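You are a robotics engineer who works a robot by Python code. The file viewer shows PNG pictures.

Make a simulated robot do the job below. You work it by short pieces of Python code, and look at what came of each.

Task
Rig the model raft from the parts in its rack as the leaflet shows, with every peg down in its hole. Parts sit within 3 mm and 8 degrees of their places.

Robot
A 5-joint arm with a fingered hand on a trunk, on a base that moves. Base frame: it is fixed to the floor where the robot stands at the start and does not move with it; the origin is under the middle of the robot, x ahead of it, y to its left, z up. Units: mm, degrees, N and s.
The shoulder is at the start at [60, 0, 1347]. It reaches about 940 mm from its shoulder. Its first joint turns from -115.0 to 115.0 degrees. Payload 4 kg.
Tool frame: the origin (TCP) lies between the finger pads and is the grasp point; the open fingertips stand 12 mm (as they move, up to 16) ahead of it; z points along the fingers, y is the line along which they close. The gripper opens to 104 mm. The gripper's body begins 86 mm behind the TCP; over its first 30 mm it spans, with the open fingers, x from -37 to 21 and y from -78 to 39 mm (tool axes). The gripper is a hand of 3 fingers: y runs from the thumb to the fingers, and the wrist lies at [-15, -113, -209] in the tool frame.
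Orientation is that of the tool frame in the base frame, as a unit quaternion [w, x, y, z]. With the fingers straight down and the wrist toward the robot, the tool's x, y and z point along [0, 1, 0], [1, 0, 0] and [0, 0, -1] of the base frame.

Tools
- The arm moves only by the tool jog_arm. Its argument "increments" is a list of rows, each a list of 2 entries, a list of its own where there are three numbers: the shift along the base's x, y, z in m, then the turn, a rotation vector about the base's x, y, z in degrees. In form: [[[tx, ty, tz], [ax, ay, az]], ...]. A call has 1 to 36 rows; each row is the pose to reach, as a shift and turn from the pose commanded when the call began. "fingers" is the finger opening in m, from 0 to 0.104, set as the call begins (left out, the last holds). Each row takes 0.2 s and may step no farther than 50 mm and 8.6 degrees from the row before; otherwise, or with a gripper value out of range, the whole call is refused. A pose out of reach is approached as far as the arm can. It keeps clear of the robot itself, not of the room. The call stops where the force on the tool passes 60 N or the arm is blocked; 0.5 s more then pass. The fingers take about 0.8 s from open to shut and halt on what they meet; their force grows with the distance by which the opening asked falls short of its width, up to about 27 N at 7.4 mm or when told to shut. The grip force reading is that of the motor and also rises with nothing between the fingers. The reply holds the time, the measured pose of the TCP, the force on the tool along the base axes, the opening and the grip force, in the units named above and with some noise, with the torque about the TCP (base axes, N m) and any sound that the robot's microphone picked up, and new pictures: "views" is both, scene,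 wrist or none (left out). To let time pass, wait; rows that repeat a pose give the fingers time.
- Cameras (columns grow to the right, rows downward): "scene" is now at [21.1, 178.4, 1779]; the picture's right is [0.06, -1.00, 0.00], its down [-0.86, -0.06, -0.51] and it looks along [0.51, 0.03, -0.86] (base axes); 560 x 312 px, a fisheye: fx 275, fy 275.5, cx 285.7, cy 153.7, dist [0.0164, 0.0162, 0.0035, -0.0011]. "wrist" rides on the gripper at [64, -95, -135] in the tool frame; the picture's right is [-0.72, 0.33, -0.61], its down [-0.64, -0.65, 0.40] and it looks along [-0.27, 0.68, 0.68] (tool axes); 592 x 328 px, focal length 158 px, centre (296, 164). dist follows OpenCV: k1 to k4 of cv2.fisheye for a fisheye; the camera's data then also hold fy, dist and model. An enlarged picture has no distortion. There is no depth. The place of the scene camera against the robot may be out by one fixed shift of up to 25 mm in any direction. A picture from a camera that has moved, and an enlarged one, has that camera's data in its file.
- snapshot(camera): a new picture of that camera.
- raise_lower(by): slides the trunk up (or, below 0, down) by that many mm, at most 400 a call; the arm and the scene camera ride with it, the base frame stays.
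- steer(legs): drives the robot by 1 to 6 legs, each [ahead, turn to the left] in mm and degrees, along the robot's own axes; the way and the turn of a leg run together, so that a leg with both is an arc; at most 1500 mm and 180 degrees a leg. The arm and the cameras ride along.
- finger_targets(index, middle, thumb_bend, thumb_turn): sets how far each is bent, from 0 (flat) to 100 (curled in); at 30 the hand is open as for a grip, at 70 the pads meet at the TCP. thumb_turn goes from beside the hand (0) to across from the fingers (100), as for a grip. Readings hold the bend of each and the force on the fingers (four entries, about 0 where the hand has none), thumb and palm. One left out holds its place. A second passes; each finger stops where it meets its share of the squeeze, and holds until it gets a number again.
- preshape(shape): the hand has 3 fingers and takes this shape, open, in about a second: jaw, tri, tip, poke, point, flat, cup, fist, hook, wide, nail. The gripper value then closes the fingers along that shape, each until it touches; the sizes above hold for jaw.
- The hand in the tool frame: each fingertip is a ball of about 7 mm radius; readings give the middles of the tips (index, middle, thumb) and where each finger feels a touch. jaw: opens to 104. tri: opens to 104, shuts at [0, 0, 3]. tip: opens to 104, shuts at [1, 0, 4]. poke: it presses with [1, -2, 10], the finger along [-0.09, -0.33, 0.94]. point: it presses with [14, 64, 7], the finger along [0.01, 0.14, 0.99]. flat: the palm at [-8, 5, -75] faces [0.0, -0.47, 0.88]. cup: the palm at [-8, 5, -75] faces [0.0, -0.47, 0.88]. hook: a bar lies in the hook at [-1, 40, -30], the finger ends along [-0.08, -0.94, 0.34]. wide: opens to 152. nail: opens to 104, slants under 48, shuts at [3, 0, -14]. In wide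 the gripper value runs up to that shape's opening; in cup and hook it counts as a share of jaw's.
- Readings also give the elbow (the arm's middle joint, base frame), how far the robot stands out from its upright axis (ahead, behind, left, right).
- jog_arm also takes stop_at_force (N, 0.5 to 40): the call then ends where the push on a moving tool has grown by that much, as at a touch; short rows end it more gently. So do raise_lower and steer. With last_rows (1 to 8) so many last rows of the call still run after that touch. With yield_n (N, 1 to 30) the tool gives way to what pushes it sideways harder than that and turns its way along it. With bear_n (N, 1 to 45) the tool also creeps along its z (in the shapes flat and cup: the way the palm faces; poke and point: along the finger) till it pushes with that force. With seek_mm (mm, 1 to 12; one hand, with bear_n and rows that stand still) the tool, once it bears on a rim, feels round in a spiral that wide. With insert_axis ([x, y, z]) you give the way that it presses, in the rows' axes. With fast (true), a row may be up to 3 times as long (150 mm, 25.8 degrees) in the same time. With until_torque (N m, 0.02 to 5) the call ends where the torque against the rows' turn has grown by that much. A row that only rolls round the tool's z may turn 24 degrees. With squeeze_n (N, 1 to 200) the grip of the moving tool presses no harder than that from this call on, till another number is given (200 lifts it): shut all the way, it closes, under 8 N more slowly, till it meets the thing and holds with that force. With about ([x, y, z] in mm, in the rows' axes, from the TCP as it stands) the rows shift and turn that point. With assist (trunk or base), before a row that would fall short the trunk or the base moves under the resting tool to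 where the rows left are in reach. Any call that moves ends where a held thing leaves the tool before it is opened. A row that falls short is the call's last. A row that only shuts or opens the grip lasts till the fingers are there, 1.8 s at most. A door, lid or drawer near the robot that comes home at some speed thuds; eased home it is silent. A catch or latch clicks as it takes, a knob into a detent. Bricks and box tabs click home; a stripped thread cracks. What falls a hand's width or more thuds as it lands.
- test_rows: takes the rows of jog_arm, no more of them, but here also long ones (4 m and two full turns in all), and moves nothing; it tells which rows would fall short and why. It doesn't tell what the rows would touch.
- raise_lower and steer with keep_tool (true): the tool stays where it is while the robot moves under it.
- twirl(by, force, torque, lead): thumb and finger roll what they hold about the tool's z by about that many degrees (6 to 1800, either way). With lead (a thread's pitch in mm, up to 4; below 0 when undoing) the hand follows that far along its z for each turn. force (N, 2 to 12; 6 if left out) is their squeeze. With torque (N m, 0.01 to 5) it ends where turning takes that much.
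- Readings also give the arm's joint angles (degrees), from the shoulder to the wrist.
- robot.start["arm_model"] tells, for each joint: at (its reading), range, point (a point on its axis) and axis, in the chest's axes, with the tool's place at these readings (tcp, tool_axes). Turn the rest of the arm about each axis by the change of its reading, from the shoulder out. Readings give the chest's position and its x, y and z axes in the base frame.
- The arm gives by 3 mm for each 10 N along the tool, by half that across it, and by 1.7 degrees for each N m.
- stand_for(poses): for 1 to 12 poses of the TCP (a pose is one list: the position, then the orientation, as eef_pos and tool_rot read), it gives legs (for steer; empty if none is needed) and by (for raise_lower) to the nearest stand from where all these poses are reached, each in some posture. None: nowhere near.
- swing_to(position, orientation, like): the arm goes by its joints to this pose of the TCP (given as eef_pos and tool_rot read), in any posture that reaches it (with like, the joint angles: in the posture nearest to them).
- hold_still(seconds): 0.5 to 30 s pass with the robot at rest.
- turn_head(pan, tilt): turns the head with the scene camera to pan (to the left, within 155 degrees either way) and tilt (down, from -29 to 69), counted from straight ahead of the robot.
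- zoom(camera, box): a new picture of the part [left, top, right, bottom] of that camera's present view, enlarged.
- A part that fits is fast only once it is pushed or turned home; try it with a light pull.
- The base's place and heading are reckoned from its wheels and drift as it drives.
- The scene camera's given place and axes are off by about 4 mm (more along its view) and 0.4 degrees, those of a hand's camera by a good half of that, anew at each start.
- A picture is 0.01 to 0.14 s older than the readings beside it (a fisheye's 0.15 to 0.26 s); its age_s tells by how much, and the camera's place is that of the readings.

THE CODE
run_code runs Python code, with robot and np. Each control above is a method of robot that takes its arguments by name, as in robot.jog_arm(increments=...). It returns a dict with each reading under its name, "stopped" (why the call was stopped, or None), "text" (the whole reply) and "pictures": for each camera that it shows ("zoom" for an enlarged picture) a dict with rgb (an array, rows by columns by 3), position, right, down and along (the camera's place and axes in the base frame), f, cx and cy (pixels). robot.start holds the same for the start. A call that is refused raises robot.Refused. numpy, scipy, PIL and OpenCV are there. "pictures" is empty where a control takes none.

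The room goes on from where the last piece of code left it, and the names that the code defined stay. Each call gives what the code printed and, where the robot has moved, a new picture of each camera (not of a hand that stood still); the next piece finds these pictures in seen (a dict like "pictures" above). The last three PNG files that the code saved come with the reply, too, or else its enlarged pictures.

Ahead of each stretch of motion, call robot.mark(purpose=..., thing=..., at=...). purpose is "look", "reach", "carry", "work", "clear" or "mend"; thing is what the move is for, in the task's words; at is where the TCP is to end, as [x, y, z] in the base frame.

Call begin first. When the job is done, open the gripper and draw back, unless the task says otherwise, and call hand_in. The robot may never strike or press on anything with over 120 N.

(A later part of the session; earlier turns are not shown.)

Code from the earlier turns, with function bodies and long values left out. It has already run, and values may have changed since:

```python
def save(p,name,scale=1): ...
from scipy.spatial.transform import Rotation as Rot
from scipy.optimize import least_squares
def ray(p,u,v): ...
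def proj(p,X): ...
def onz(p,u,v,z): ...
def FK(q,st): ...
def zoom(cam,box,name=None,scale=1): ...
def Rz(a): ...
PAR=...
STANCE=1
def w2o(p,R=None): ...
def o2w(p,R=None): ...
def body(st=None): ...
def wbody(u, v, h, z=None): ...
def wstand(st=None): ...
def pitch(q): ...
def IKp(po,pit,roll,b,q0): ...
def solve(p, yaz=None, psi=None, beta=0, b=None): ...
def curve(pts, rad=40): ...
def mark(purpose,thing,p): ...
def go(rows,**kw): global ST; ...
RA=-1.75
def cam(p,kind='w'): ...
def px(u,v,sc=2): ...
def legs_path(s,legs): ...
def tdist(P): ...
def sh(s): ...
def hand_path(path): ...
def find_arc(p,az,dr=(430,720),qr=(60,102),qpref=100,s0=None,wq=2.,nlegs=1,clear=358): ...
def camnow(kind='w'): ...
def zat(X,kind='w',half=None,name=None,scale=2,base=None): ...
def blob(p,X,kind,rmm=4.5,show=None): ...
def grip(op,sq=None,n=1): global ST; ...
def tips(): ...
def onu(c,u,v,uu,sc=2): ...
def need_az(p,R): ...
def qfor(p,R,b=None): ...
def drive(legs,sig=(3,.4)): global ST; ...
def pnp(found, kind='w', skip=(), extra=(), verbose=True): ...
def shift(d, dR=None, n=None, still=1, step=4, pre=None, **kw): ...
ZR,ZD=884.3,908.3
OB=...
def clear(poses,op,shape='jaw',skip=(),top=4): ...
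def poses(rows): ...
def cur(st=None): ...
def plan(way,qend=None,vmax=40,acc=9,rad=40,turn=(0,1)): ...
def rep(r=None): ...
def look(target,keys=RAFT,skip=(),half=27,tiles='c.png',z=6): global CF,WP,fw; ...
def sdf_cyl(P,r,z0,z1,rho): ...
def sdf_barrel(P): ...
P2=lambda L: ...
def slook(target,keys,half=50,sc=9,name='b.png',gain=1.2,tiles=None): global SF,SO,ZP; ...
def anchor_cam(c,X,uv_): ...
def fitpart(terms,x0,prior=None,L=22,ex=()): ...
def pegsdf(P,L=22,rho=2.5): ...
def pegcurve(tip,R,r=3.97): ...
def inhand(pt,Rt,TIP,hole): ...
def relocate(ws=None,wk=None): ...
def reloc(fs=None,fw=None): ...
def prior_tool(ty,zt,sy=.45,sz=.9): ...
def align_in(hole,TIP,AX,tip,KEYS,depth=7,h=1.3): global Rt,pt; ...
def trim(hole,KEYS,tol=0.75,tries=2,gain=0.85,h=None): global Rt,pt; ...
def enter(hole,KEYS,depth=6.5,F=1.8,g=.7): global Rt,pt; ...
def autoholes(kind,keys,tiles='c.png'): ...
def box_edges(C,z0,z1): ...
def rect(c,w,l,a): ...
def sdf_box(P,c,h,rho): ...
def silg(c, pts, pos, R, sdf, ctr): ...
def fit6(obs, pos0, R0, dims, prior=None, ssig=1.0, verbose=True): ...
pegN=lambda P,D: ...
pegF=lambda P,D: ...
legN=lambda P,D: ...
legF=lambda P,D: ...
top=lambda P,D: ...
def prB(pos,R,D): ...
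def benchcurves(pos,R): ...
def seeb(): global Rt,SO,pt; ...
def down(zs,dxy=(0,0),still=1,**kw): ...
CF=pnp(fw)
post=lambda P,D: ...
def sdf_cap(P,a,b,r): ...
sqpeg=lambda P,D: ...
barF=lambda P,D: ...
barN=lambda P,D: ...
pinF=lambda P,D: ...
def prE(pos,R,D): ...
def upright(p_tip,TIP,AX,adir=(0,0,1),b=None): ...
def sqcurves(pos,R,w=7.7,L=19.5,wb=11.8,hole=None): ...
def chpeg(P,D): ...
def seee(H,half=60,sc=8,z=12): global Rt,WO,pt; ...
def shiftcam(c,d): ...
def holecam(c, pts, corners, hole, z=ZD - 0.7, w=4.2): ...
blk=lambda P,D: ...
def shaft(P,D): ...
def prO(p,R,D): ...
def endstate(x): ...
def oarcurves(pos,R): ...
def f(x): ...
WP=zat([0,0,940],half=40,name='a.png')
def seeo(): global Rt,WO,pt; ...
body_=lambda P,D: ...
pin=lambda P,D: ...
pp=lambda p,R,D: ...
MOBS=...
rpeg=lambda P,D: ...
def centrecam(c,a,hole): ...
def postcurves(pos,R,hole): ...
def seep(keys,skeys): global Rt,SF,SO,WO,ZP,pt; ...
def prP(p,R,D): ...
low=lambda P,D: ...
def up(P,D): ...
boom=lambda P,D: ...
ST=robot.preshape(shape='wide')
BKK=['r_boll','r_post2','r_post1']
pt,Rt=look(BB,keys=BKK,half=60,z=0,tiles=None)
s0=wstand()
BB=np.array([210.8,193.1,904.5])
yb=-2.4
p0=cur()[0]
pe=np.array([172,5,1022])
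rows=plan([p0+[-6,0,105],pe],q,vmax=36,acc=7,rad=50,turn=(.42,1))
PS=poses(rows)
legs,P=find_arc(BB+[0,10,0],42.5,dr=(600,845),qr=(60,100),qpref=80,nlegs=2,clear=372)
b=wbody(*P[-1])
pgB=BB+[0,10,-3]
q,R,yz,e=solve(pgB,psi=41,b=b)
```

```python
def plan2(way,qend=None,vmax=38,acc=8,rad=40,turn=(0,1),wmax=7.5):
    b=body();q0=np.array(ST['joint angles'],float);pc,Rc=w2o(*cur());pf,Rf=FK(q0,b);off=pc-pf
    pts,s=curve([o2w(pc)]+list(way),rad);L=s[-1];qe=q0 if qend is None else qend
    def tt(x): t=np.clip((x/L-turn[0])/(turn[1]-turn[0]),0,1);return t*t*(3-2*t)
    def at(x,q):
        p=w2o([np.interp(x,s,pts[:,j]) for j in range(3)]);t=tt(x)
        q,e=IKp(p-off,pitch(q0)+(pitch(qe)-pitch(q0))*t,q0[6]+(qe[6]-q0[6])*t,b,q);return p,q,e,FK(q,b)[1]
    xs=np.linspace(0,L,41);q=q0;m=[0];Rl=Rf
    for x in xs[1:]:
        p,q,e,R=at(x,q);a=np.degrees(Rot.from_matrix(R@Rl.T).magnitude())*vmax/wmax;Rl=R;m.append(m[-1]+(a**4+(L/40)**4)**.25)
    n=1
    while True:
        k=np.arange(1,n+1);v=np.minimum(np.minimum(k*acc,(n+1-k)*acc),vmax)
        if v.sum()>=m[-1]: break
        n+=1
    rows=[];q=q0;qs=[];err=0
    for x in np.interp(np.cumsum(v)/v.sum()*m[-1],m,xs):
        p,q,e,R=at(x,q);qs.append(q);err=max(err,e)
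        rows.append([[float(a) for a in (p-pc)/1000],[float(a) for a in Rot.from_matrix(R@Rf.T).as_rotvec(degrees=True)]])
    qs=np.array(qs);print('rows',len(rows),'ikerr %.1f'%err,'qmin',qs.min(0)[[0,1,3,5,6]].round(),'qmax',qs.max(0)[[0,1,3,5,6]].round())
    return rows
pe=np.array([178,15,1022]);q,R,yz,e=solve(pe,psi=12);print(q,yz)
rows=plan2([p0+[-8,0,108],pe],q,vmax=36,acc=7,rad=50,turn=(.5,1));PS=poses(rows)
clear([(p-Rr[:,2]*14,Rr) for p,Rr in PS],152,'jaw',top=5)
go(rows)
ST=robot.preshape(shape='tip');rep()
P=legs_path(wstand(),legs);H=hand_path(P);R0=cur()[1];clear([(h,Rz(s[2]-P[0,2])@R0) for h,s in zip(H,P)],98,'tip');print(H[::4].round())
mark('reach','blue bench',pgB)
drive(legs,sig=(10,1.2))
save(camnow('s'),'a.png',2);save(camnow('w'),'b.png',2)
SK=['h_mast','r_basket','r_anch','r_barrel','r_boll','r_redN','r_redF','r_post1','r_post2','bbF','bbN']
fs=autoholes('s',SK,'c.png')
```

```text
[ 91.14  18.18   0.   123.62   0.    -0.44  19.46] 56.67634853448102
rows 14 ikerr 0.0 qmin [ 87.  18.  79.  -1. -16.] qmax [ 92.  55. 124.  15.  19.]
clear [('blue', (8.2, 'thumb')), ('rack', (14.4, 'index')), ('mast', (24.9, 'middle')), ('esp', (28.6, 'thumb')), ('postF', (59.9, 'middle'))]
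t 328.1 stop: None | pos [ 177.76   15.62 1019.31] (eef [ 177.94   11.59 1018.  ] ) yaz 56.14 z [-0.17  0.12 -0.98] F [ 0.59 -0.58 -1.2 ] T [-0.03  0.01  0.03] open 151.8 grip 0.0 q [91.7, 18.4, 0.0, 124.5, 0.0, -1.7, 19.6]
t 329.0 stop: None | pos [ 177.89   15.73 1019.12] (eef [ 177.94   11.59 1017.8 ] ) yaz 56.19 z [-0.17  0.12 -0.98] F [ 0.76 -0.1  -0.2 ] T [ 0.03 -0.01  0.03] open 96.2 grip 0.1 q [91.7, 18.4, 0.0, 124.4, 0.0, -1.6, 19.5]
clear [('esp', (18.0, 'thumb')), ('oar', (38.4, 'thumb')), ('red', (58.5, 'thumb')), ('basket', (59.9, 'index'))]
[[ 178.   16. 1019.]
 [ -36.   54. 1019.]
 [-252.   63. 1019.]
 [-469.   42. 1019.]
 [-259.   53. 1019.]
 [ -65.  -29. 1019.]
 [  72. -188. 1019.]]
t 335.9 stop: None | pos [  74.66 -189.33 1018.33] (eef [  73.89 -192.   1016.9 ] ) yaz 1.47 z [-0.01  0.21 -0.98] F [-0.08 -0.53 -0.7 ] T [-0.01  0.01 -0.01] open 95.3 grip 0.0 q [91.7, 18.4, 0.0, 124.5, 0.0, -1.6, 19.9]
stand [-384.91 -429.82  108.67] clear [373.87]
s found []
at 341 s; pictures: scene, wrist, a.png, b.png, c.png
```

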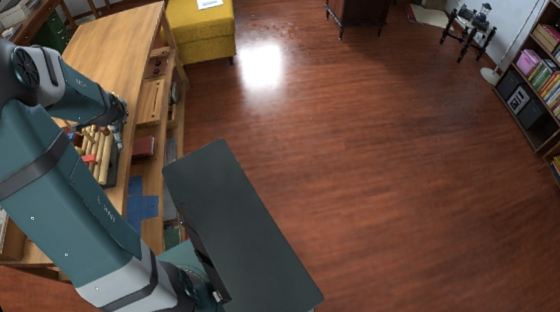

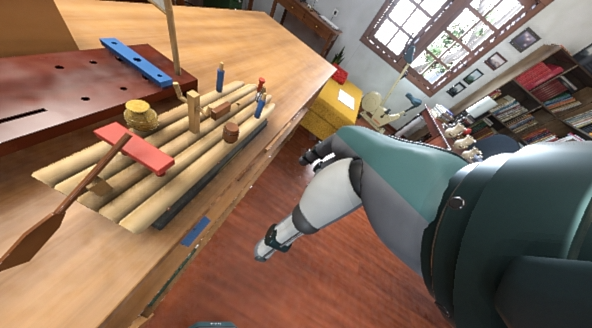

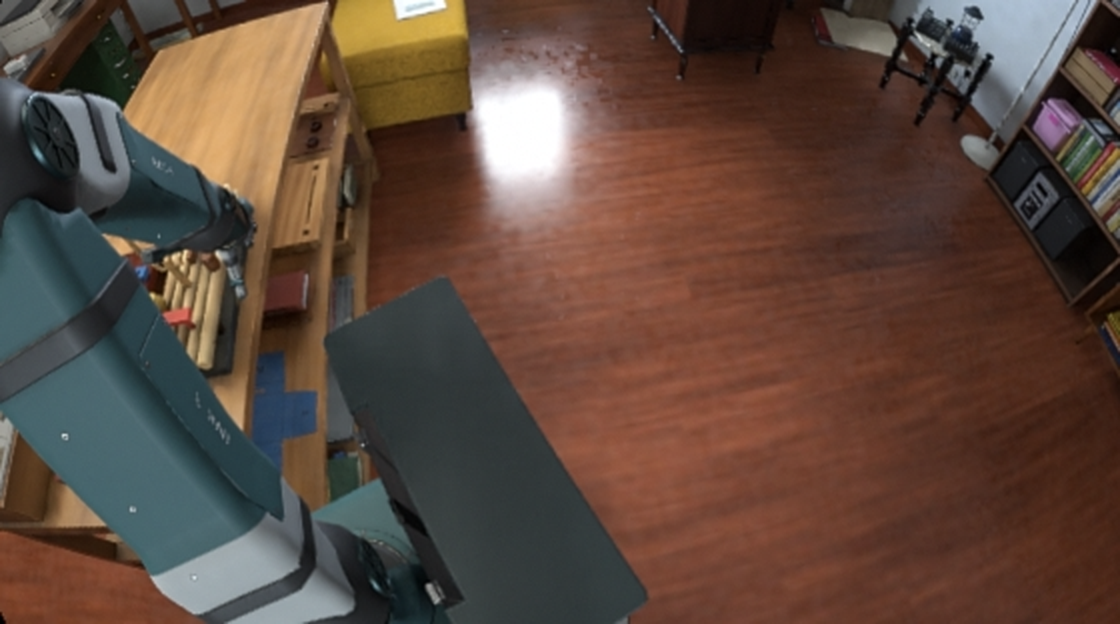

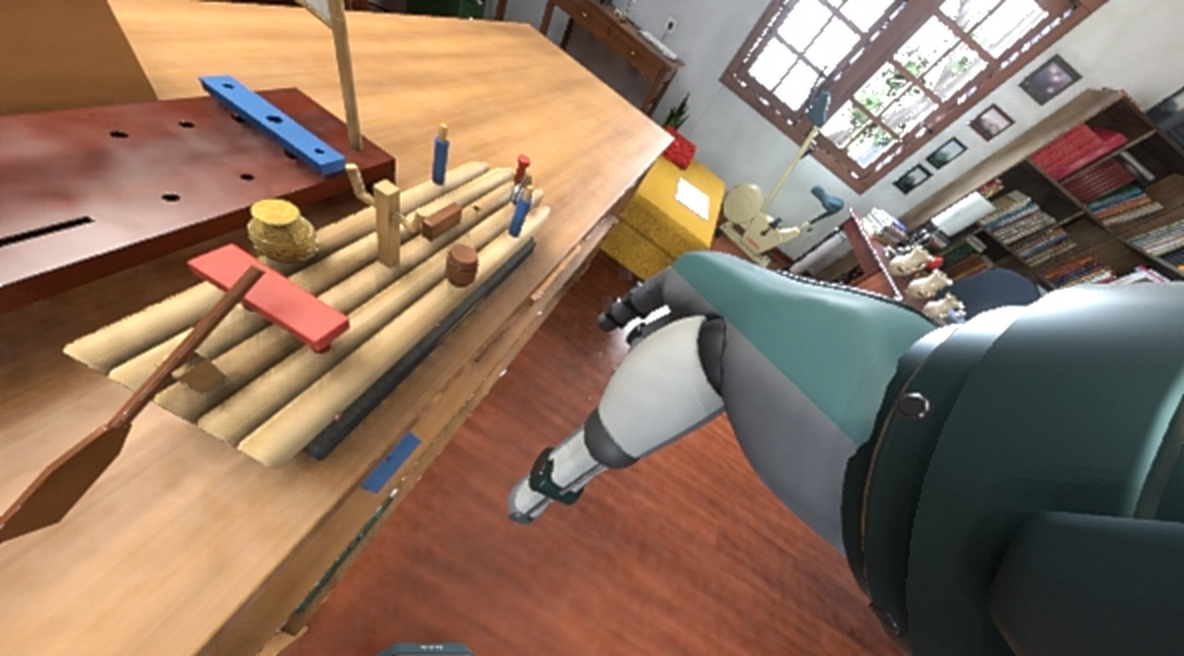

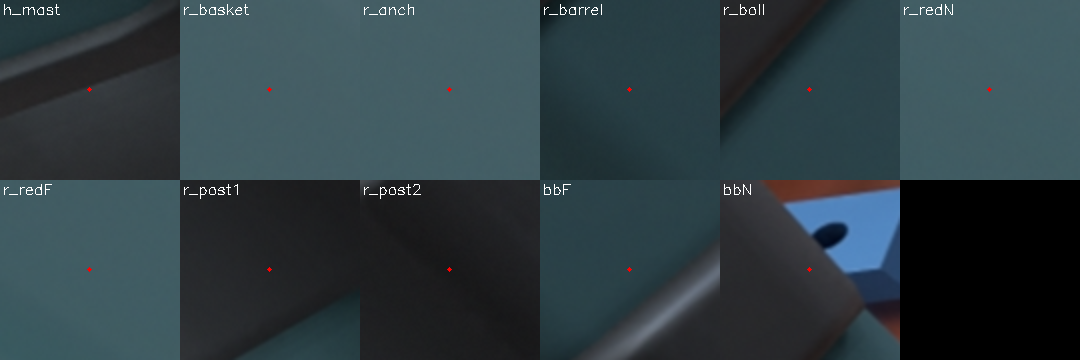

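```python
c=cam(camnow('w'));E=[PAR[k]-onz(c,*px(*a),PAR[k][2]) for k,a in (('r_barrel',(171,198)),('r_boll',(247,177)),('r_post1',(119,134)),('r_post2',(186,124)),('bbN',(320,151)),('h_mast',(476,208)))];print(np.round(E,1))
PAR['T%d'%STANCE][:2]+=np.mean(E,0)[:2]
fw=autoholes('w',['h_mast','r_barrel','r_boll','r_post1','r_post2','bbF','bbM','bbN'],'c.png');reloc(None,fw);CF=pnp(fw)
W1=zat([264,160,960],half=50,name='a.png')
q,R,yz,e=solve(pgB,psi=41);print(q,yz,e);clear([(pgB,R)],38,'tip',top=5)
sc=cam(camnow('s'),'s')
for nm,a,z in (('ottoman foot',(463,128),0),('ott base L',(365,128),60),('ott top corner',(468,70),420),('table corner',(327,4),820),('table leg',(376,178),0),('cabinet leg',(681,77),0)): print(nm,onz(sc,*px(*a),z).round())
```

```text
[[-7.4  3.8  0. ]
 [-7.9  2.9  0. ]
 [-8.6  2.6  0. ]
 [-8.4  2.4  0. ]
 [-8.7  3.2  0. ]
 [-8.   3.4  0. ]]
w found ['h_mast', 'r_barrel', 'r_boll', 'r_post1', 'r_post2', 'bbF', 'bbM', 'bbN']
rms [0.31] last e [-0.07  0.08  0.1  -0.01 -0.   -0.  ] [ 0.16 -0.08  0.03  0.02  0.01 -0.02]
sshift [  0.46  -0.29 -21.97]; scam [-4.24  0.65 -0.27 -0.07 -0.23 -0.23]; wcam [ 1.59 -1.21 -0.69 -0.3  -0.1  -0.05]; zd [908.1]; zr [884.06]; dv [25.97]; T13 [-161.   -614.88   59.59]; 
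tcp [  68.61 -185.43 1018.33] stand [-390.04 -427.67  108.89] [373.71]
pnp e [-0.03  0.13  0.69 -0.01 -0.07  0.01] res [-0.8 -0.2 -0.  -0.1  0.9  0.3 -0.6  0.1 -0.4 -0.   0.4 -0.2  0.4 -0.1  0.1  0.1]
[68.92 77.8   0.   43.85  0.    5.42 55.3 ] -0.8142995956441919 3.917745518100016e-13
clear [('blue', (4.5, 'index')), ('rack', (6.4, 'thumb')), ('mast', (7.7, 'index')), ('esp', (12.8, 'wrist')), ('basket', (24.5, 'wrist'))]
ottoman foot [1549. -491.    0.]
ott base L [1616.  -47.   60.]
ott top corner [1367. -554.  420.]
table corner [1329. -124.  820.]
table leg [1326.  -90.   -0.]
cabinet leg [ 1727. -1600.     0.]
at 347 s; pictures: c.png, a.png
```

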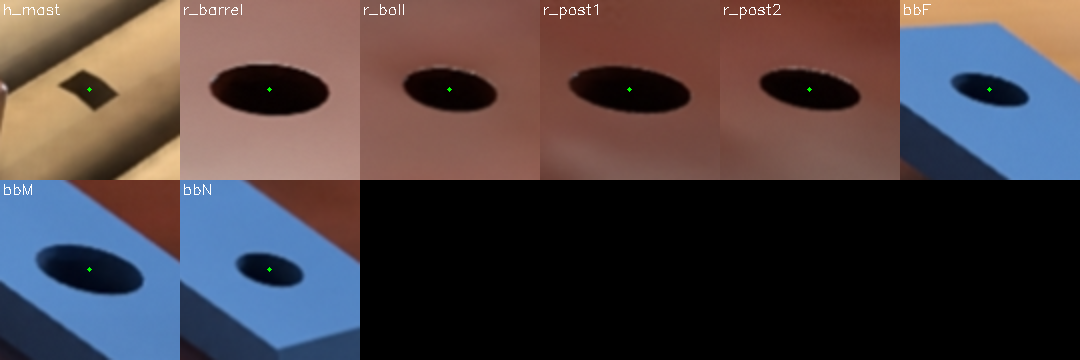

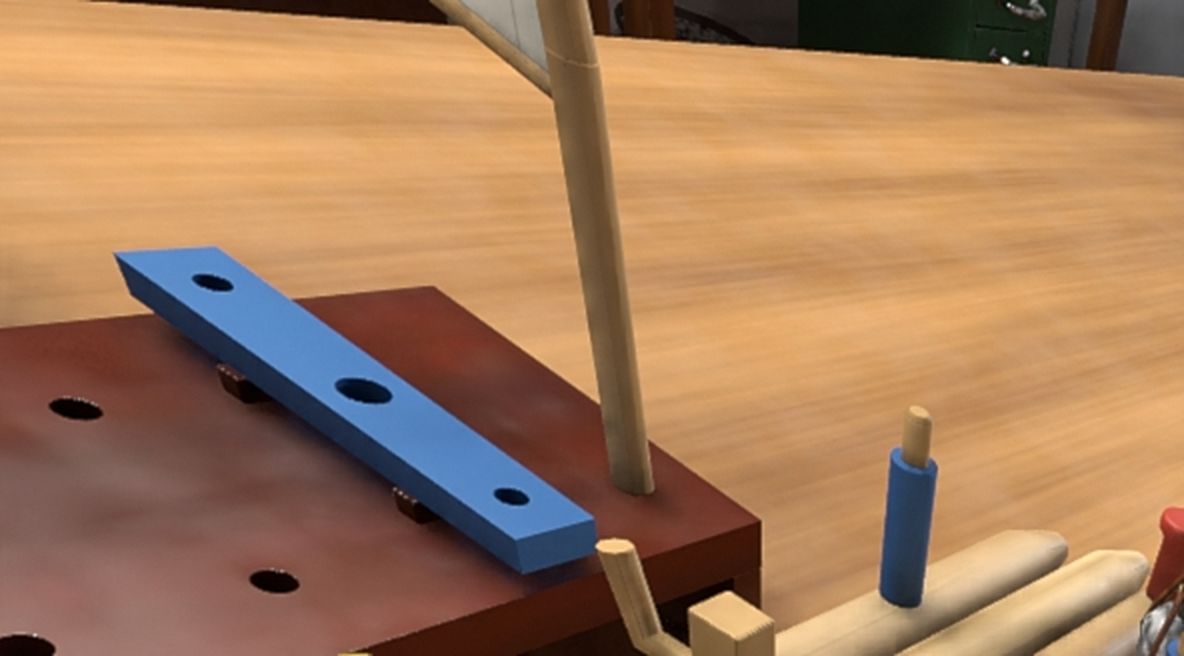

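```python
c=CF(W1);MOBS.append((c,P2([(553,100),(575,250),(598,400),(610,478),(600,85),(622,260),(640,390),(652,485),(630,492)]),P2([(538,10),(546,50),(587,10),(594,50)]),P2([(549,60),(597,66)]),P2([(440,6),(500,55),(548,94),(465,4),(510,42),(545,70)])))
print([onz(c,*px(*a),ZR).round(1) for a in [(222,388),(245,404),(398,508),(420,524)]])
q,Rg,yz,e=solve(pgB,psi=41)
pgB=BB+Rz(yb)@[0,9,-5.4]-Rg@[.5,-.6,3.6];print(pgB)
p1=pgB+[-4,0,26];q,R,yz,e=solve(p1,psi=41)
rows=plan2([np.array([135,20,1024]),np.array([186,185,1000]),p1],q,vmax=38,acc=7,rad=[70,45],turn=(0,.7));PS=poses(rows)
clear(PS,40,'tip',top=6)
go(rows+[rows[-1]],fingers=0.039);tips()
BKK=['r_barrel','r_boll','r_post2','r_post1','bbF','bbM','bbN']
pt,Rt=look(BB,keys=BKK,half=60,z=0);print(pt-p1)
save(camnow('w'),'b.png',2)
```

```text
[array([197.1, 231.2, 884.3]), array([196.9, 223.4, 884.3]), array([196.2, 171.3, 884.3]), array([195.7, 163.4, 884.3])]
[211.74 199.34 901.49]
rows 17 ikerr 0.0 qmin [69. 19. 50. -8. 20.] qmax [ 91.  72. 124.   4.  55.]
clear [('mast', (8.5, 'index')), ('blue', (17.2, 'index')), ('esp', (22.8, 'index')), ('rack', (32.4, 'thumb')), ('basket', (43.2, 'wrist')), ('oar', (56.8, 'thumb'))]
t 353.0 stop: None | pos [208.64 198.31 926.92] (eef [206.73 195.47 926.5 ] ) yaz -1.30 z [ 0.02  0.66 -0.76] F [ 1.46 -0.28 -0.1 ] T [ 0.01 -0.03 -0.01] open 39.1 grip 0.0 q [69.5, 72.5, 0.0, 50.3, 0.0, 4.3, 55.3]
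   tips [[-0.1, 27.3, 3.8], [-9.5, -3.9, -46.9], [-0.3, -27.7, 3.0]] ff [0.1, 0.1, 0.0, 0.0, 0.0, 0.0] touch None
w found ['r_boll', 'r_post2', 'r_post1', 'bbF']
pnp e [-0.95 -0.17 -0.46 -0.03 -0.05 -0.02] res [ 0.1 -0.5 -0.6  0.5 -0.1  0.1  0.6  0. ]
tcp by holes [208.01 199.26 927.31]
[ 0.27 -0.09 -0.18]
at 353 s; pictures: scene, wrist, c.png, a.png, b.png
```

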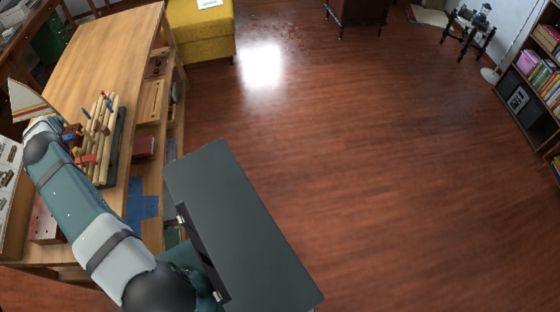

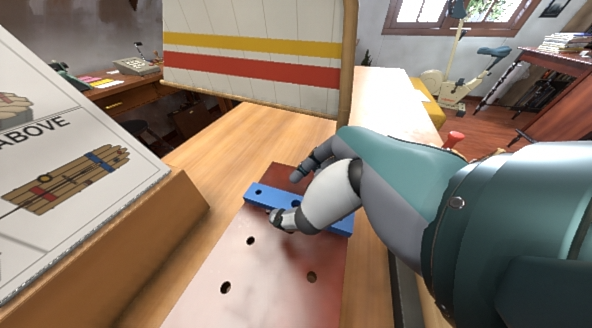

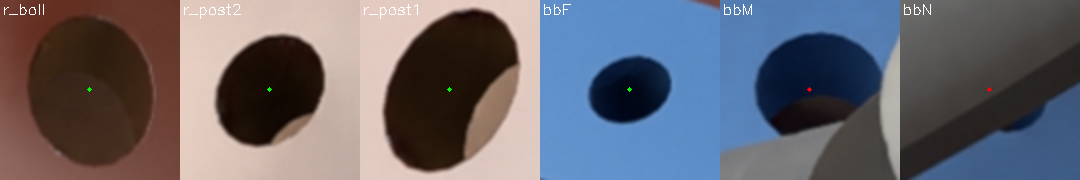

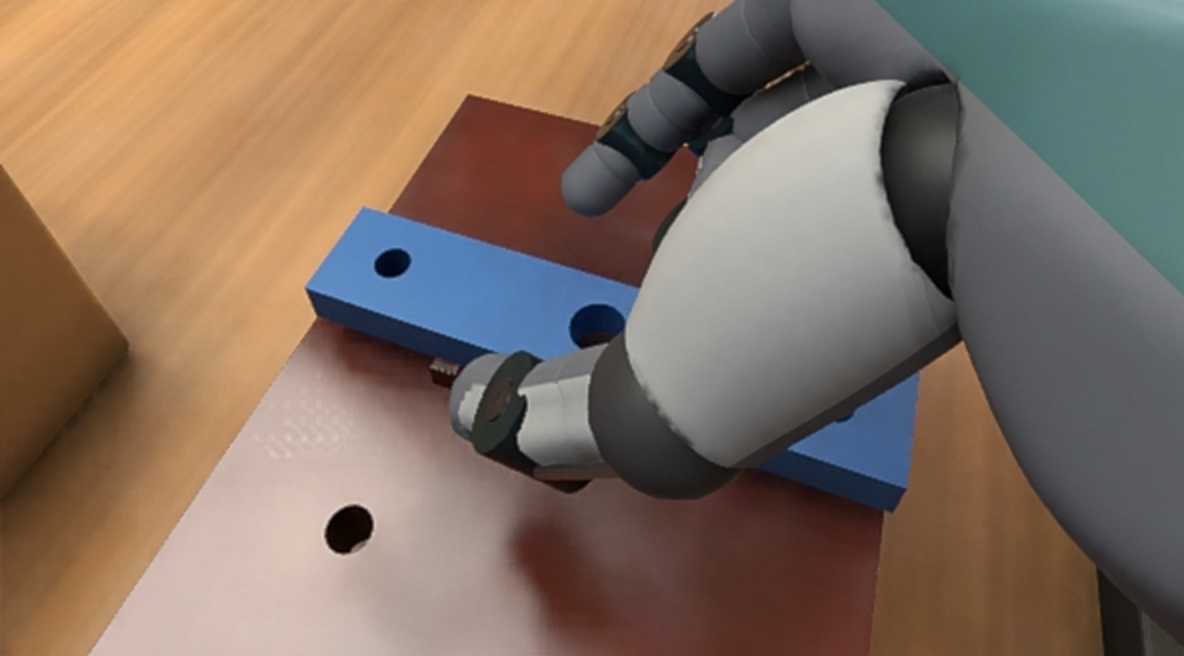

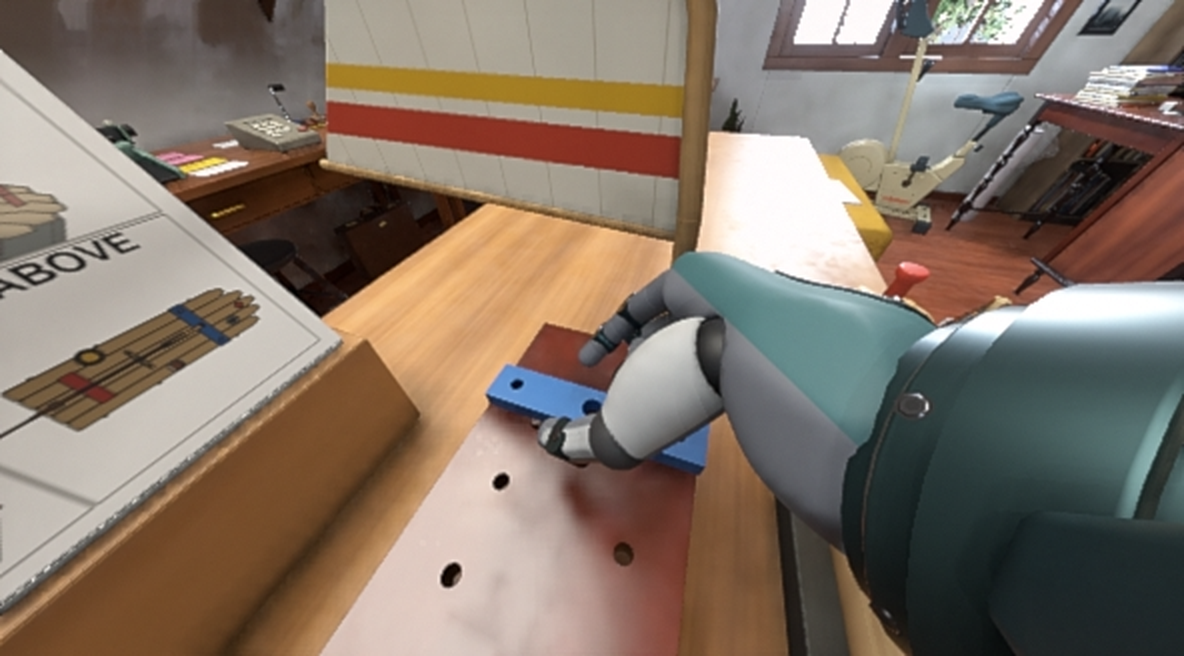

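```python
c=CF(WP)
for nm,a in (('FL',(305,289)),('FR',(364,207)),('NL',(907,488))): print(nm,onz(c,*px(*a),904.5))
print('thick',onu(c,318,318,200.5),onu(c,893,512,195))
W1=zoom('wrist',[250,0,400,130],'a.png',2);cM=CF(W1)
Z1=zat([150,60,1000],'s',half=30,name='b.png')
```

```text
FL [200.42 261.19 904.5 ]
FR [226.46 260.25 904.5 ]
NL [195.38 125.95 904.5 ]
thick [200.5  261.07 892.33] [195.   126.17 893.73]
at 353 s; pictures: a.png, b.png
```

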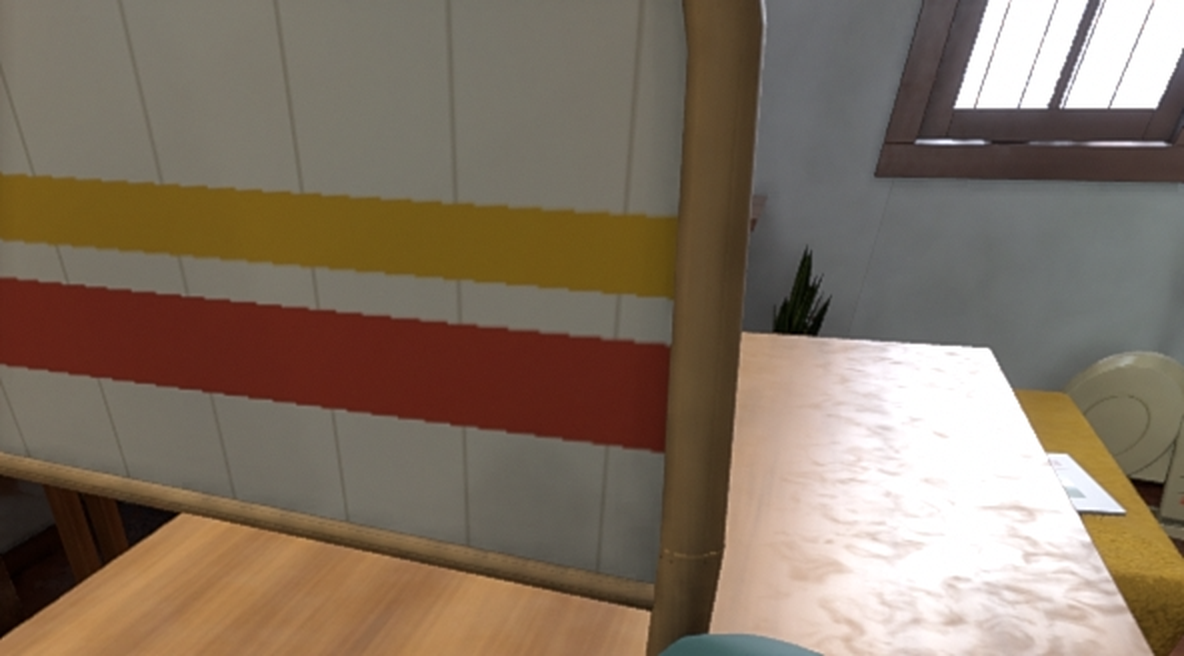

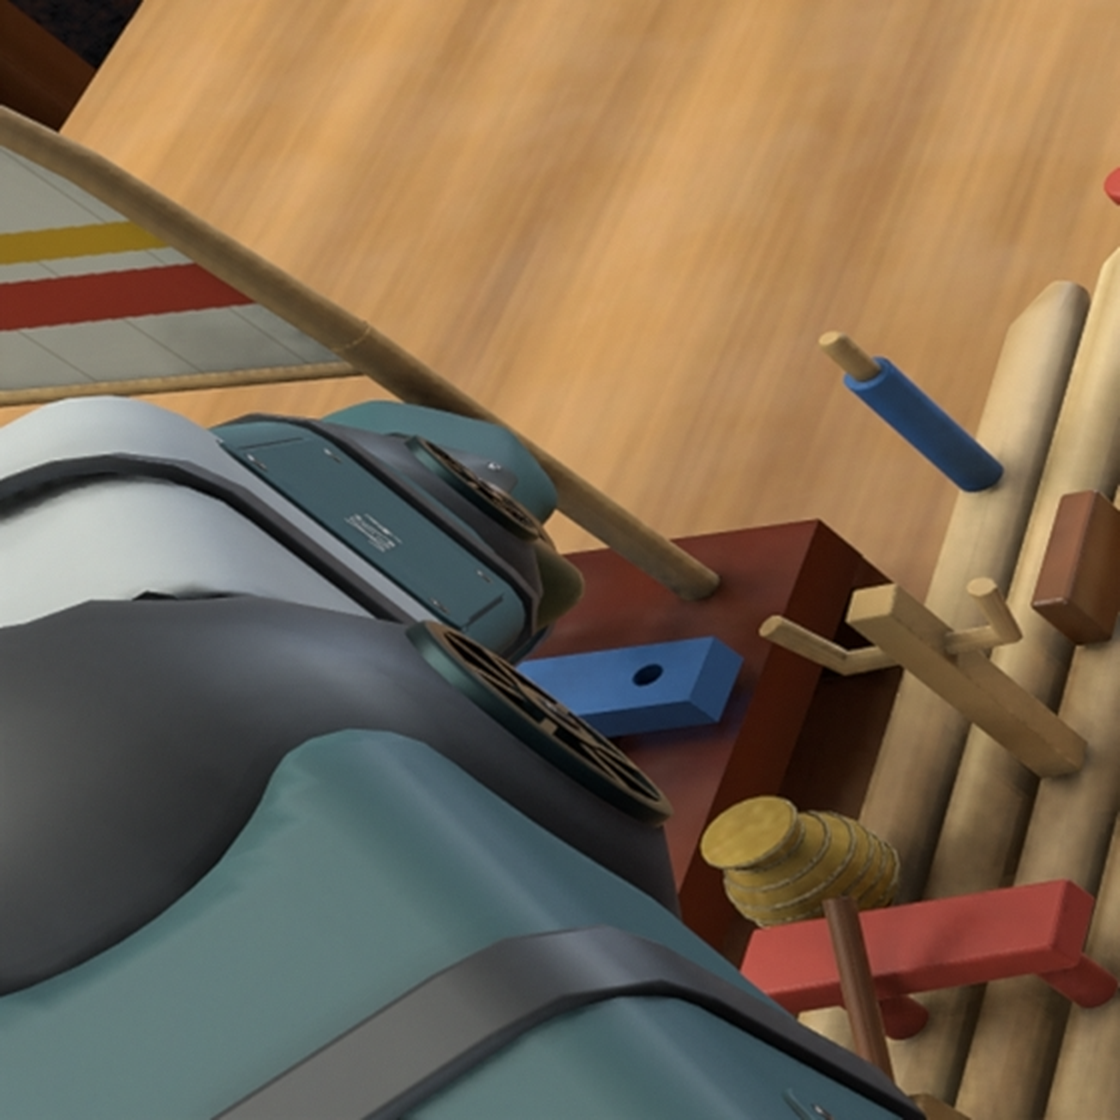

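```python
MOBS.append((cM,P2([(652,620),(657,585),(713,615),(719,575)]),P2([(664,480),(674,300),(686,60),(730,470),(745,280),(762,50)]),P2([(661,556),(722,551)]),P2([(10,455),(300,513),(640,581),(10,474),(300,532),(640,609)])))
d=pgB+[-.6,0,.2]-pt
shift(d,pre=[np.r_[d[:2],-8]],n=5,still=1,stop_at_force=2.5);tips()
BKK=['r_boll','r_post2','r_post1','bbF']
pt,Rt=look(BB,keys=BKK,half=40,z=0,tiles=None);print(pt-pgB,[(pt+Rt@np.array(t)).round(1) for t in ST['fingertips']])
```

```text
t 354.6 stop: None | pos [211.74 196.92 900.88] (eef [210.65 195.25 900.5 ] ) yaz -1.45 z [ 0.02  0.65 -0.76] F [-0.29 -0.29 -1.  ] T [-0.03  0.02  0.01] open 39.1 grip 0.0 q [69.6, 76.5, 0.0, 46.8, 0.0, 3.8, 55.2]
   tips [[-0.1, 27.3, 3.8], [-9.5, -3.9, -46.9], [-0.3, -27.7, 3.0]] ff [0.1, 0.0, 0.0, 0.0, 0.1, 0.0] touch None
w found ['r_boll', 'r_post2', 'r_post1', 'bbF']
pnp e [-2.14  0.07  0.24  0.03 -0.09 -0.06] res [-0.2 -0.4 -1.2  0.1  0.6  0.5  0.7 -0.3]
tcp by holes [211.19 199.25 900.73]
[-0.54 -0.09 -0.76] [array([238.5, 201. , 897.9]), array([206.3, 161.5, 930. ]), array([183.6, 201.6, 898.2])]
at 355 s; pictures: scene, wrist, a.png
```

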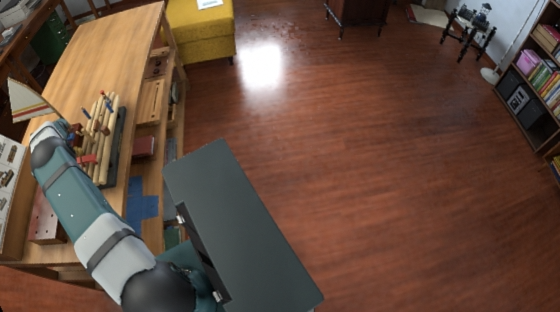

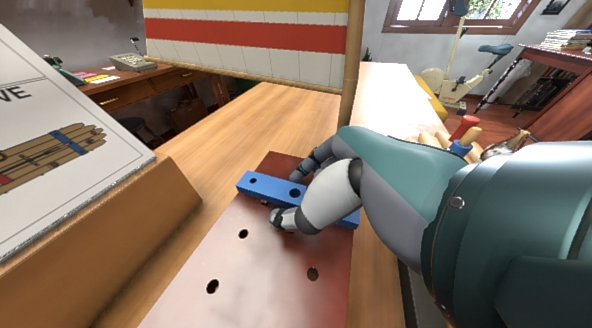

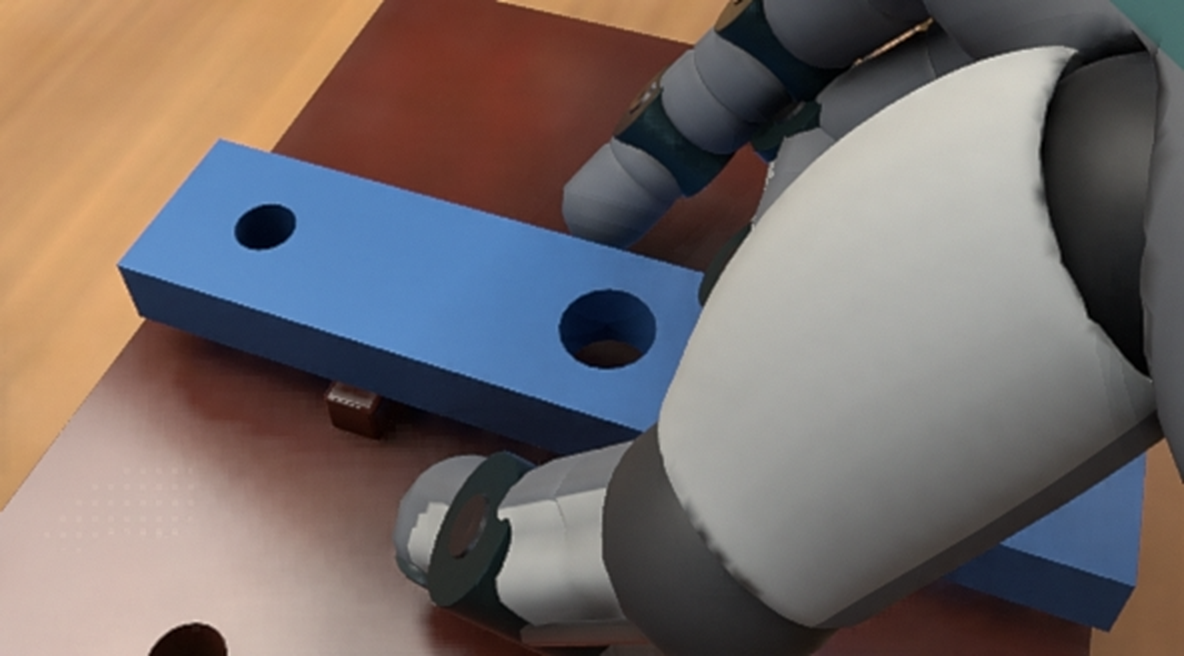

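```python
grip(0.0,10,n=2)
t=ST.get('touch');assert t and t[0] is not None and t[2] is not None
pt,Rt=look(BB,keys=BKK,half=40,z=0,tiles=None);pt0,Rt0=pt,Rt
mark('carry','blue bench',[270,9,ZD+59])
down([-2.5,-6,-10.5,-15],dxy=(-1,0),still=1);tips()
pt,Rt=look(BB+[0,0,15],keys=BKK[:3],half=40,z=0,tiles=None)
```

```text
t 356.3 stop: None | pos [211.63 196.97 900.77] (eef [210.48 195.35 900.4 ] ) yaz -1.45 z [ 0.02  0.65 -0.76] F [ 0.24  0.21 -0.1 ] T [ 0.02 -0.02  0.01] open 21.5 grip 10.2 q [69.6, 76.5, 0.0, 46.8, 0.0, 3.8, 55.2]
tips [[-0.2, 16.2, 3.7], [-9.4, -3.0, -53.6], [0.0, -20.5, 3.4]] ff [9.4, 0.0, 0.0, 0.0, 9.4, 0.0] touch [[0.2, 11.9, 4.3], None, [0.3, -14.5, 3.1]]
w found ['r_boll', 'r_post2', 'r_post1', 'bbF']
pnp e [-2.   -0.03 -0.21  0.1  -0.06  0.03] res [ -1.9  -0.8  -1.6   1.5   1.    1.3   7.7 -14.2]
tcp by holes [211.09 199.11 901.14]
t 357.7 stop: None | pos [210.92 199.77 917.61] (eef [209.21 195.75 916.2 ] ) yaz -1.38 z [ 0.02  0.65 -0.76] F [-0.17  0.1  -1.5 ] T [ 0.01 -0.02  0.01] open 19.7 grip 10.1 q [69.6, 74.3, 0.0, 48.3, 0.0, 4.4, 55.2]
  * touch: [[0.4, 11.9, 4.3], -, [-0.5, -14.5, 2.7]]
   tips [[-0.2, 16.2, 3.7], [-8.4, -3.4, -59.2], [-0.4, -19.0, 3.5]] ff [9.8, 0.1, 0.1, 0.0, 9.8, 0.1] touch [[0.4, 11.9, 4.3], None, [-0.5, -14.5, 2.7]]
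w found ['r_boll', 'r_post2', 'r_post1']
pnp e [-0.14  0.93  0.55  0.03 -0.09 -0.12] res [ 0.  -0.1 -1.  -0.4  0.8  0.4]
tcp by holes [210.65 200.05 916.62]
at 358 s; pictures: scene, wrist, a.png
```

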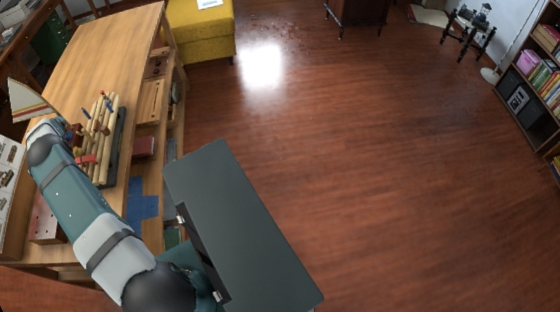

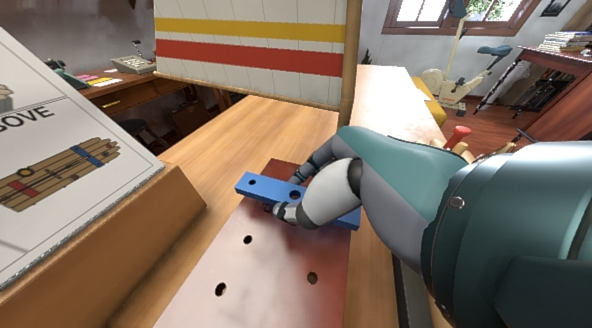

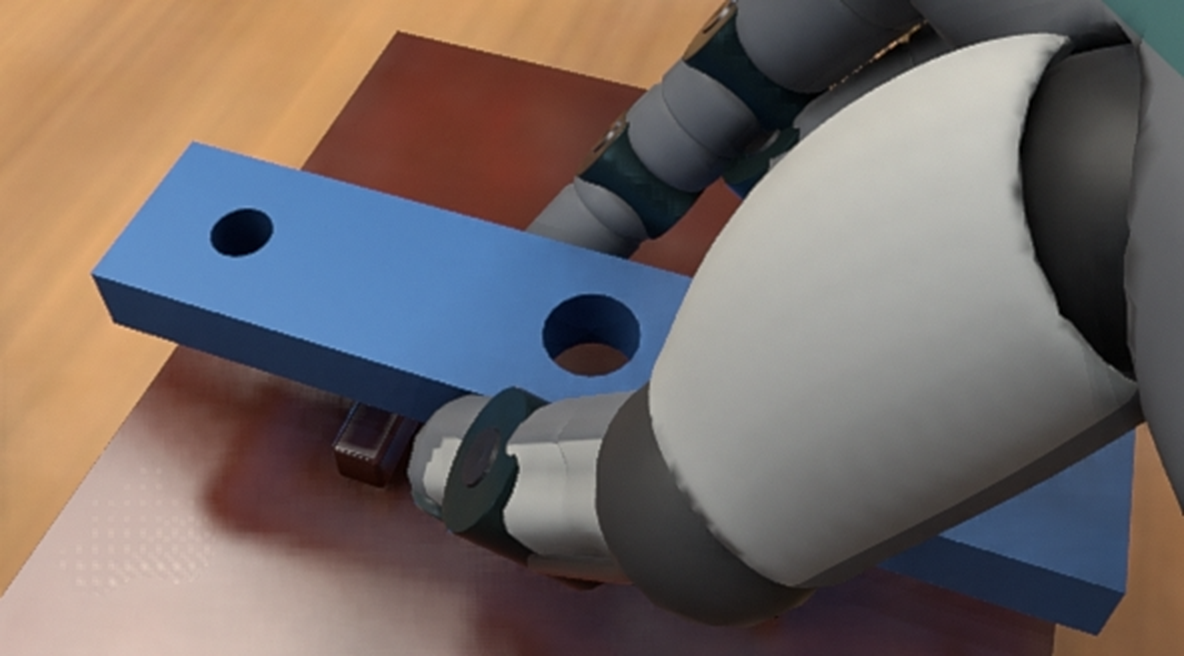

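```python
def fitbench(c,pts,pos0,R0,prior=None,extra=None,verbose=True):
    M=dict(FR=[1,1,0],FL=[-1,1,0],NL=[-1,-1,0],NR=[1,-1,0],FLb=[-1,1,-1],NLb=[-1,-1,-1],FRb=[1,1,-1],NRb=[1,-1,-1])
    def P(k,x): return {'hF':[0,52,0],'hM':[0,0,0],'hN':[0,-52,0]}[k] if k[0]=='h' else np.array(M[k])*[13+x[6],67.8+x[7],11.7+x[8]]
    def f(x):
        R=Rot.from_rotvec(x[3:6],degrees=True).as_matrix()@R0;pos=pos0+x[:3]
        r=[(proj(cc,pos+R@np.array(P(k,x),float))[0]-a)/.5 for cc,pp in zip(c,pts) for k,a in pp.items()]
        return np.r_[np.concatenate(r),x[6:]/[.1,.3,.4],prior(pos,R) if prior else []]
    s=least_squares(f,np.zeros(9));x=s.x;R=Rot.from_rotvec(x[3:6],degrees=True).as_matrix()@R0
    if verbose: print('pos',pos0+x[:3],'rot',Rot.from_matrix(R).as_rotvec(degrees=True),'dims',x[6:],'sd',np.sqrt(np.diag(np.linalg.inv(s.jac.T@s.jac)))[:6],'\n res',s.fun.round(1))
    return pos0+x[:3],R
def prBB(pos,R): return np.array([((Rt.T@(pos+R@[0,8,-6]-pt))[1]+1.3)/.4])
pts={k:px(*a) for k,a in dict(FR=(193,141),FL=(91,273),FLb=(113,322),NL=(1124,593),NLb=(1098,636),hF=(241.5,232),hM=(591,335)).items()}
pos,Rb=fitbench([CF(WP)],[pts],BB+[0,0,15],Rz(yb),prBB)
HBB=dict(c=Rt.T@(pos-pt),R=Rt.T@Rb);print(HBB)
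def upseg(P,D):
    a=np.radians(D['a']);return sdf_cap(P,[0,0,D['zj']],[0,90*np.sin(a),D['zj']+90*np.cos(a)],D['r2'])
jr=lambda P,D:sdf_cyl(P,D['r'],D['zj']-.05,D['zj']+.05,.05)
obs=[(MOBS[0][0],MOBS[0][1],low,[0,0,60],.2,0),(MOBS[1][0],MOBS[1][1],low,[0,0,60],.3,0),(MOBS[1][0],MOBS[1][2],upseg,[0,8,150],.3,0),
(MOBS[2][0],MOBS[2][1],low,[0,0,60],.35,0),(MOBS[2][0],MOBS[2][2],upseg,[0,3,125],.35,0),(MOBS[3][0],MOBS[3][1],low,[0,0,110],.25,0),(MOBS[3][0],MOBS[3][2],upseg,[0,8,150],.25,0),(MOBS[3][0],MOBS[3][3],jr,[0,0,120],.3,0),(MOBS[1][0],MOBS[1][3],jr,[0,0,120],.3,0),
(MOBS[3][0],MOBS[3][4],boom,[0,70,115],.3,0),(MOBS[2][0],MOBS[2][4],boom,[0,30,115],.4,0),(MOBS[1][0],P2([(474,290),(476,180),(481,20),(492,290),(493,180),(495,20)]),boom,[0,60,118],.4,0)]
DM=dict(r=(6,.3),zj=(120,2),a=(8,6),r2=(5.7,.5),zb=(112,4),ab=(5,5),rb=(3,.5))
posM,RM,DMf=fit6(obs,np.array([264,156,ZR]),Rz(RA),DM,lambda p,R,D:np.r_[(p[2]-ZR)/.1])
def onmast(c,a):
    o,d=ray(c,*px(*a));o=RM.T@(o-posM);d=RM.T@d;return (o-d*o[0]/d[0]).round(1)
print('next joint',onmast(cM,(725,35)))
```

```text
pos [208.42 193.42 920.08] rot [ 0.63 -0.8  -1.28] dims [-0.01  0.19 -0.17] sd [0.21 0.13 0.32 0.25 0.46 0.14] 
 res [ 0.2  0.  -0.4 -0.   0.1 -0.   0.6  0.3 -1.  -0.4  0.8  0.5 -0.  -0.8 -0.1  0.6 -0.4 -1.8]
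{'c': array([-2.78, -2.07, -7.  ]), 'R': array([[ 0.01,  0.76,  0.65],
       [ 1.  ,  0.  , -0.01],
       [-0.01,  0.65, -0.76]])}
pos [264.26 154.92 884.38] rot [-2.64  0.19  4.77] sd [0.17 0.11 0.11 0.08 0.09 0.58] scene off [ 0. -0. -0.] {'r': np.float64(5.89), 'zj': np.float64(121.08), 'a': np.float64(4.85), 'r2': np.float64(5.38), 'zb': np.float64(109.89), 'ab': np.float64(9.64), 'rb': np.float64(2.36)}
    [-0.02  0.05  0.04  0.07  0.11  0.06 -0.02 -0.09 -0.53 -0.2 ]
    [-0.58  0.28  0.36  0.48 -0.05 -0.09  0.42 -0.09]
    [ 1.02  0.23 -0.25 -0.85  0.65  0.22  0.09 -0.26]
    [-0.16  0.22  0.4   0.5  -0.28 -0.43 -0.1  -0.16 -0.53]
    [0.07 0.18 0.19 0.08]
    [-0.44 -0.5   0.27 -0.02]
    [ 0.17 -0.18 -0.35  0.25 -0.21 -0.76]
    [ 0.5  -0.05]
    [-0.05  0.38]
    [-1.5  -0.78  0.01  0.58 -0.28  0.46]
    [-0.2  -0.01  0.1   0.07 -0.28 -0.23]
    [-0.42 -1.74  0.77  0.11  1.44  4.07]
    prior [0.8]
next joint [  0.    6.1 190.5]
at 358 s; pictures: none, as the robot has not moved
```

```python
ZP_=ZD+.4+50.2   # top of the posts' shoulders
Rp=HBB['R'].T;pT=np.array([270,0,ZP_+11.5+20])-Rp@HBB['c'];az,wr=need_az(pT,Rp);print(pT,az)
s0=wstand()
def arcfor(turn,s0,wr,az,a0=-170):
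    def f(x):
        s=legs_path(s0,[[x[0],turn]])[-1];d=wr[:2]-sh(s);return [(np.degrees(np.arctan2(d[1],d[0]))-az+180)%360-180]
    a=least_squares(f,[a0]).x[0];return round(a,1),legs_path(s0,[[a,turn]])
for turn in (22,26,30):
    a,P=arcfor(turn,s0,wr,az);b=wbody(*P[-1]);print(a,turn,P[-1],tdist(P).min().round(),qfor(pT,Rp,b)[0].round(1),'mast',solve([264.4,160,996],psi=70,b=b)[::2])
OB.pop('blue')
OB['mast']=[((264.3,155,884),(264.6,160.5,1005),6.2),((264.6,160.5,1005),(265,169.5,1074),5.8),((265,169.5,1074),(266,200,1160),6),((266,200,1160),(268,270,1240),5),((264.5,160,994),(271,400,1025),3)]
BPTS=np.array([[x,y,z] for x in (-13,13) for y in np.linspace(-68,68,12) for z in (0,-11.6)])
def partclear(PS,H,pts,skip=()):
    best={}
    for p,R in PS:
        W=(pts@H['R'].T+H['c'])@R.T+p
        for k,cs_ in OB.items():
            if k in skip: continue
            best[k]=min([best.get(k,1e9)]+[round(float(sdf_cap(W,a,b,r).min()),1) for a,b,r in cs_])
    print('part clear',sorted(best.items(),key=lambda kv:kv[1])[:4])
a,P=arcfor(26,s0,wr,az);legs=[[a,26]];sE=P[-1]
pE=pT+[-12,-10,16];pe=np.r_[s0[:2],0]+Rz(s0[2]-sE[2])@(pE-np.r_[sE[:2],0]);print(pe,pE)
q,R,yz,e=solve(pe,psi=40.5);p0=cur()[0]
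rows=plan2([p0+[-16,-4,62],np.array([200,60,1012]),pe],q,vmax=32,acc=6,rad=[45,70]);PS=poses(rows)
clear(PS,26,'tip',top=4);partclear(PS,HBB,BPTS)
pl,Rl=PS[-1];PD=[(np.r_[s[:2],0]+Rz(s[2]-s0[2])@(pl-np.r_[s0[:2],0]),Rz(s[2]-s0[2])@Rl) for s in P];clear(PD,26,'tip');partclear(PD,HBB,BPTS)
```

```text
[272.03   6.65 986.83] 40.936784257110276
-208.3 22 [-286.87 -607.18  130.89] 374.0 [90.  63.3  0.  57.6  0.   7.2 55. ] mast (array([82.53, 93.17,  0.  , 12.3 ,  0.  , -0.1 , 77.76]), np.float64(-2.9431582912038095))
-207.4 26 [-281.42 -602.26  134.89] 374.0 [94.  62.6  0.  58.9  0.   6.5 55. ] mast (array([86.5 , 93.18,  0.  , 12.3 ,  0.  , -0.02, 77.74]), np.float64(-2.9059050355075273))
-206.5 30 [-276.21 -597.16  138.89] 374.0 [98.  62.   0.  60.2  0.   5.9 55. ] mast (array([90.47, 93.19,  0.  , 12.3 ,  0.  ,  0.07, 77.72]), np.float64(-2.8686837384861326))
[ 359.16 -126.73 1002.83] [ 260.03   -3.35 1002.83]
rows 18 ikerr 0.0 qmin [69. 48. 49. -5. 55.] qmax [95. 73. 83.  4. 55.]
clear [('mast', (8.0, 'index')), ('esp', (20.4, 'wrist')), ('rack', (22.5, 'thumb')), ('postN', (23.0, 'thumb'))]
part clear [('postN', 23.7), ('postF', 26.5), ('esp', 33.9), ('mast', 36.9)]
clear [('postN', (23.3, 'thumb')), ('anchor', (35.4, 'index')), ('postF', (48.7, 'index')), ('cb', (63.0, 'thumb'))]
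part clear [('postN', 19.7), ('postF', 20.9), ('anchor', 36.1), ('bollard', 50.3)]
at 358 s; pictures: none, as the robot has not moved
```

```python
legs,P=find_arc(wr,az,dr=(400,560),qr=(85,100),qpref=98,nlegs=2,clear=368);sE=P[-1];b=wbody(*sE)
print(qfor(pT,Rp,b),'mast',solve([264.4,160,996],psi=70,b=b)[::2])
pE=pT+[-22,-19,30];pe=np.r_[s0[:2],0]+Rz(s0[2]-sE[2])@(pE-np.r_[sE[:2],0]);print(pe,pE)
q,R,yz,e=solve(pe,psi=40.5);p0=cur()[0]
rows=plan2([p0+[-16,-4,62],np.array([205,60,1016]),pe],q,vmax=34,acc=6,rad=[45,70]);PS=poses(rows)
clear(PS,26,'tip',top=4);partclear(PS,HBB,BPTS)
pl,Rl=PS[-1];PD=[(np.r_[s[:2],0]+Rz(s[2]-s0[2])@(pl-np.r_[s0[:2],0]),Rz(s[2]-s0[2])@Rl) for s in P];clear(PD,26,'tip');partclear(PD,HBB,BPTS);print(np.array([p for p,R in PD])[::3].round())
```

```text
legs [[2.5, 41.8], [-212.2, -9.8]] end [-216.32 -544.78  140.94] az,d,q1 [ 40.94 560.   100.  ] clear 373.0
(array([100.01,  49.34,   0.  ,  85.45,   0.  ,  -6.78,  55.04]), array([-0., -0., -0.])) mast (array([ 91.81,  68.39,   0.  ,  62.79,   0.  , -25.33,  77.65]), np.float64(-2.148095652763727))
[ 287.77 -223.87 1016.83] [ 250.03  -12.35 1016.83]
rows 20 ikerr 0.0 qmin [69. 42. 49. -9. 55.] qmax [101.  73.  94.   4.  55.]
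clear [('mast', (8.0, 'index')), ('esp', (20.4, 'wrist')), ('rack', (22.5, 'thumb')), ('postN', (32.8, 'index'))]
part clear [('postN', 33.7), ('mast', 36.0), ('esp', 36.1), ('postF', 37.9)]
clear [('esp', (18.5, 'thumb')), ('postN', (44.4, 'index')), ('postF', (52.9, 'index')), ('basket', (53.9, 'thumb'))]
part clear [('esp', 18.7), ('postN', 34.2), ('postF', 35.1), ('oar', 46.6)]
[[ 288. -224. 1017.]
 [ 239. -104. 1017.]
 [ 170.    6. 1017.]
 [  81.  101. 1017.]
 [ -23.  178. 1017.]
 [  49.  135. 1017.]
 [ 118.   89. 1017.]
 [ 185.   40. 1017.]
 [ 250.  -12. 1017.]]
at 358 s; pictures: none, as the robot has not moved
```

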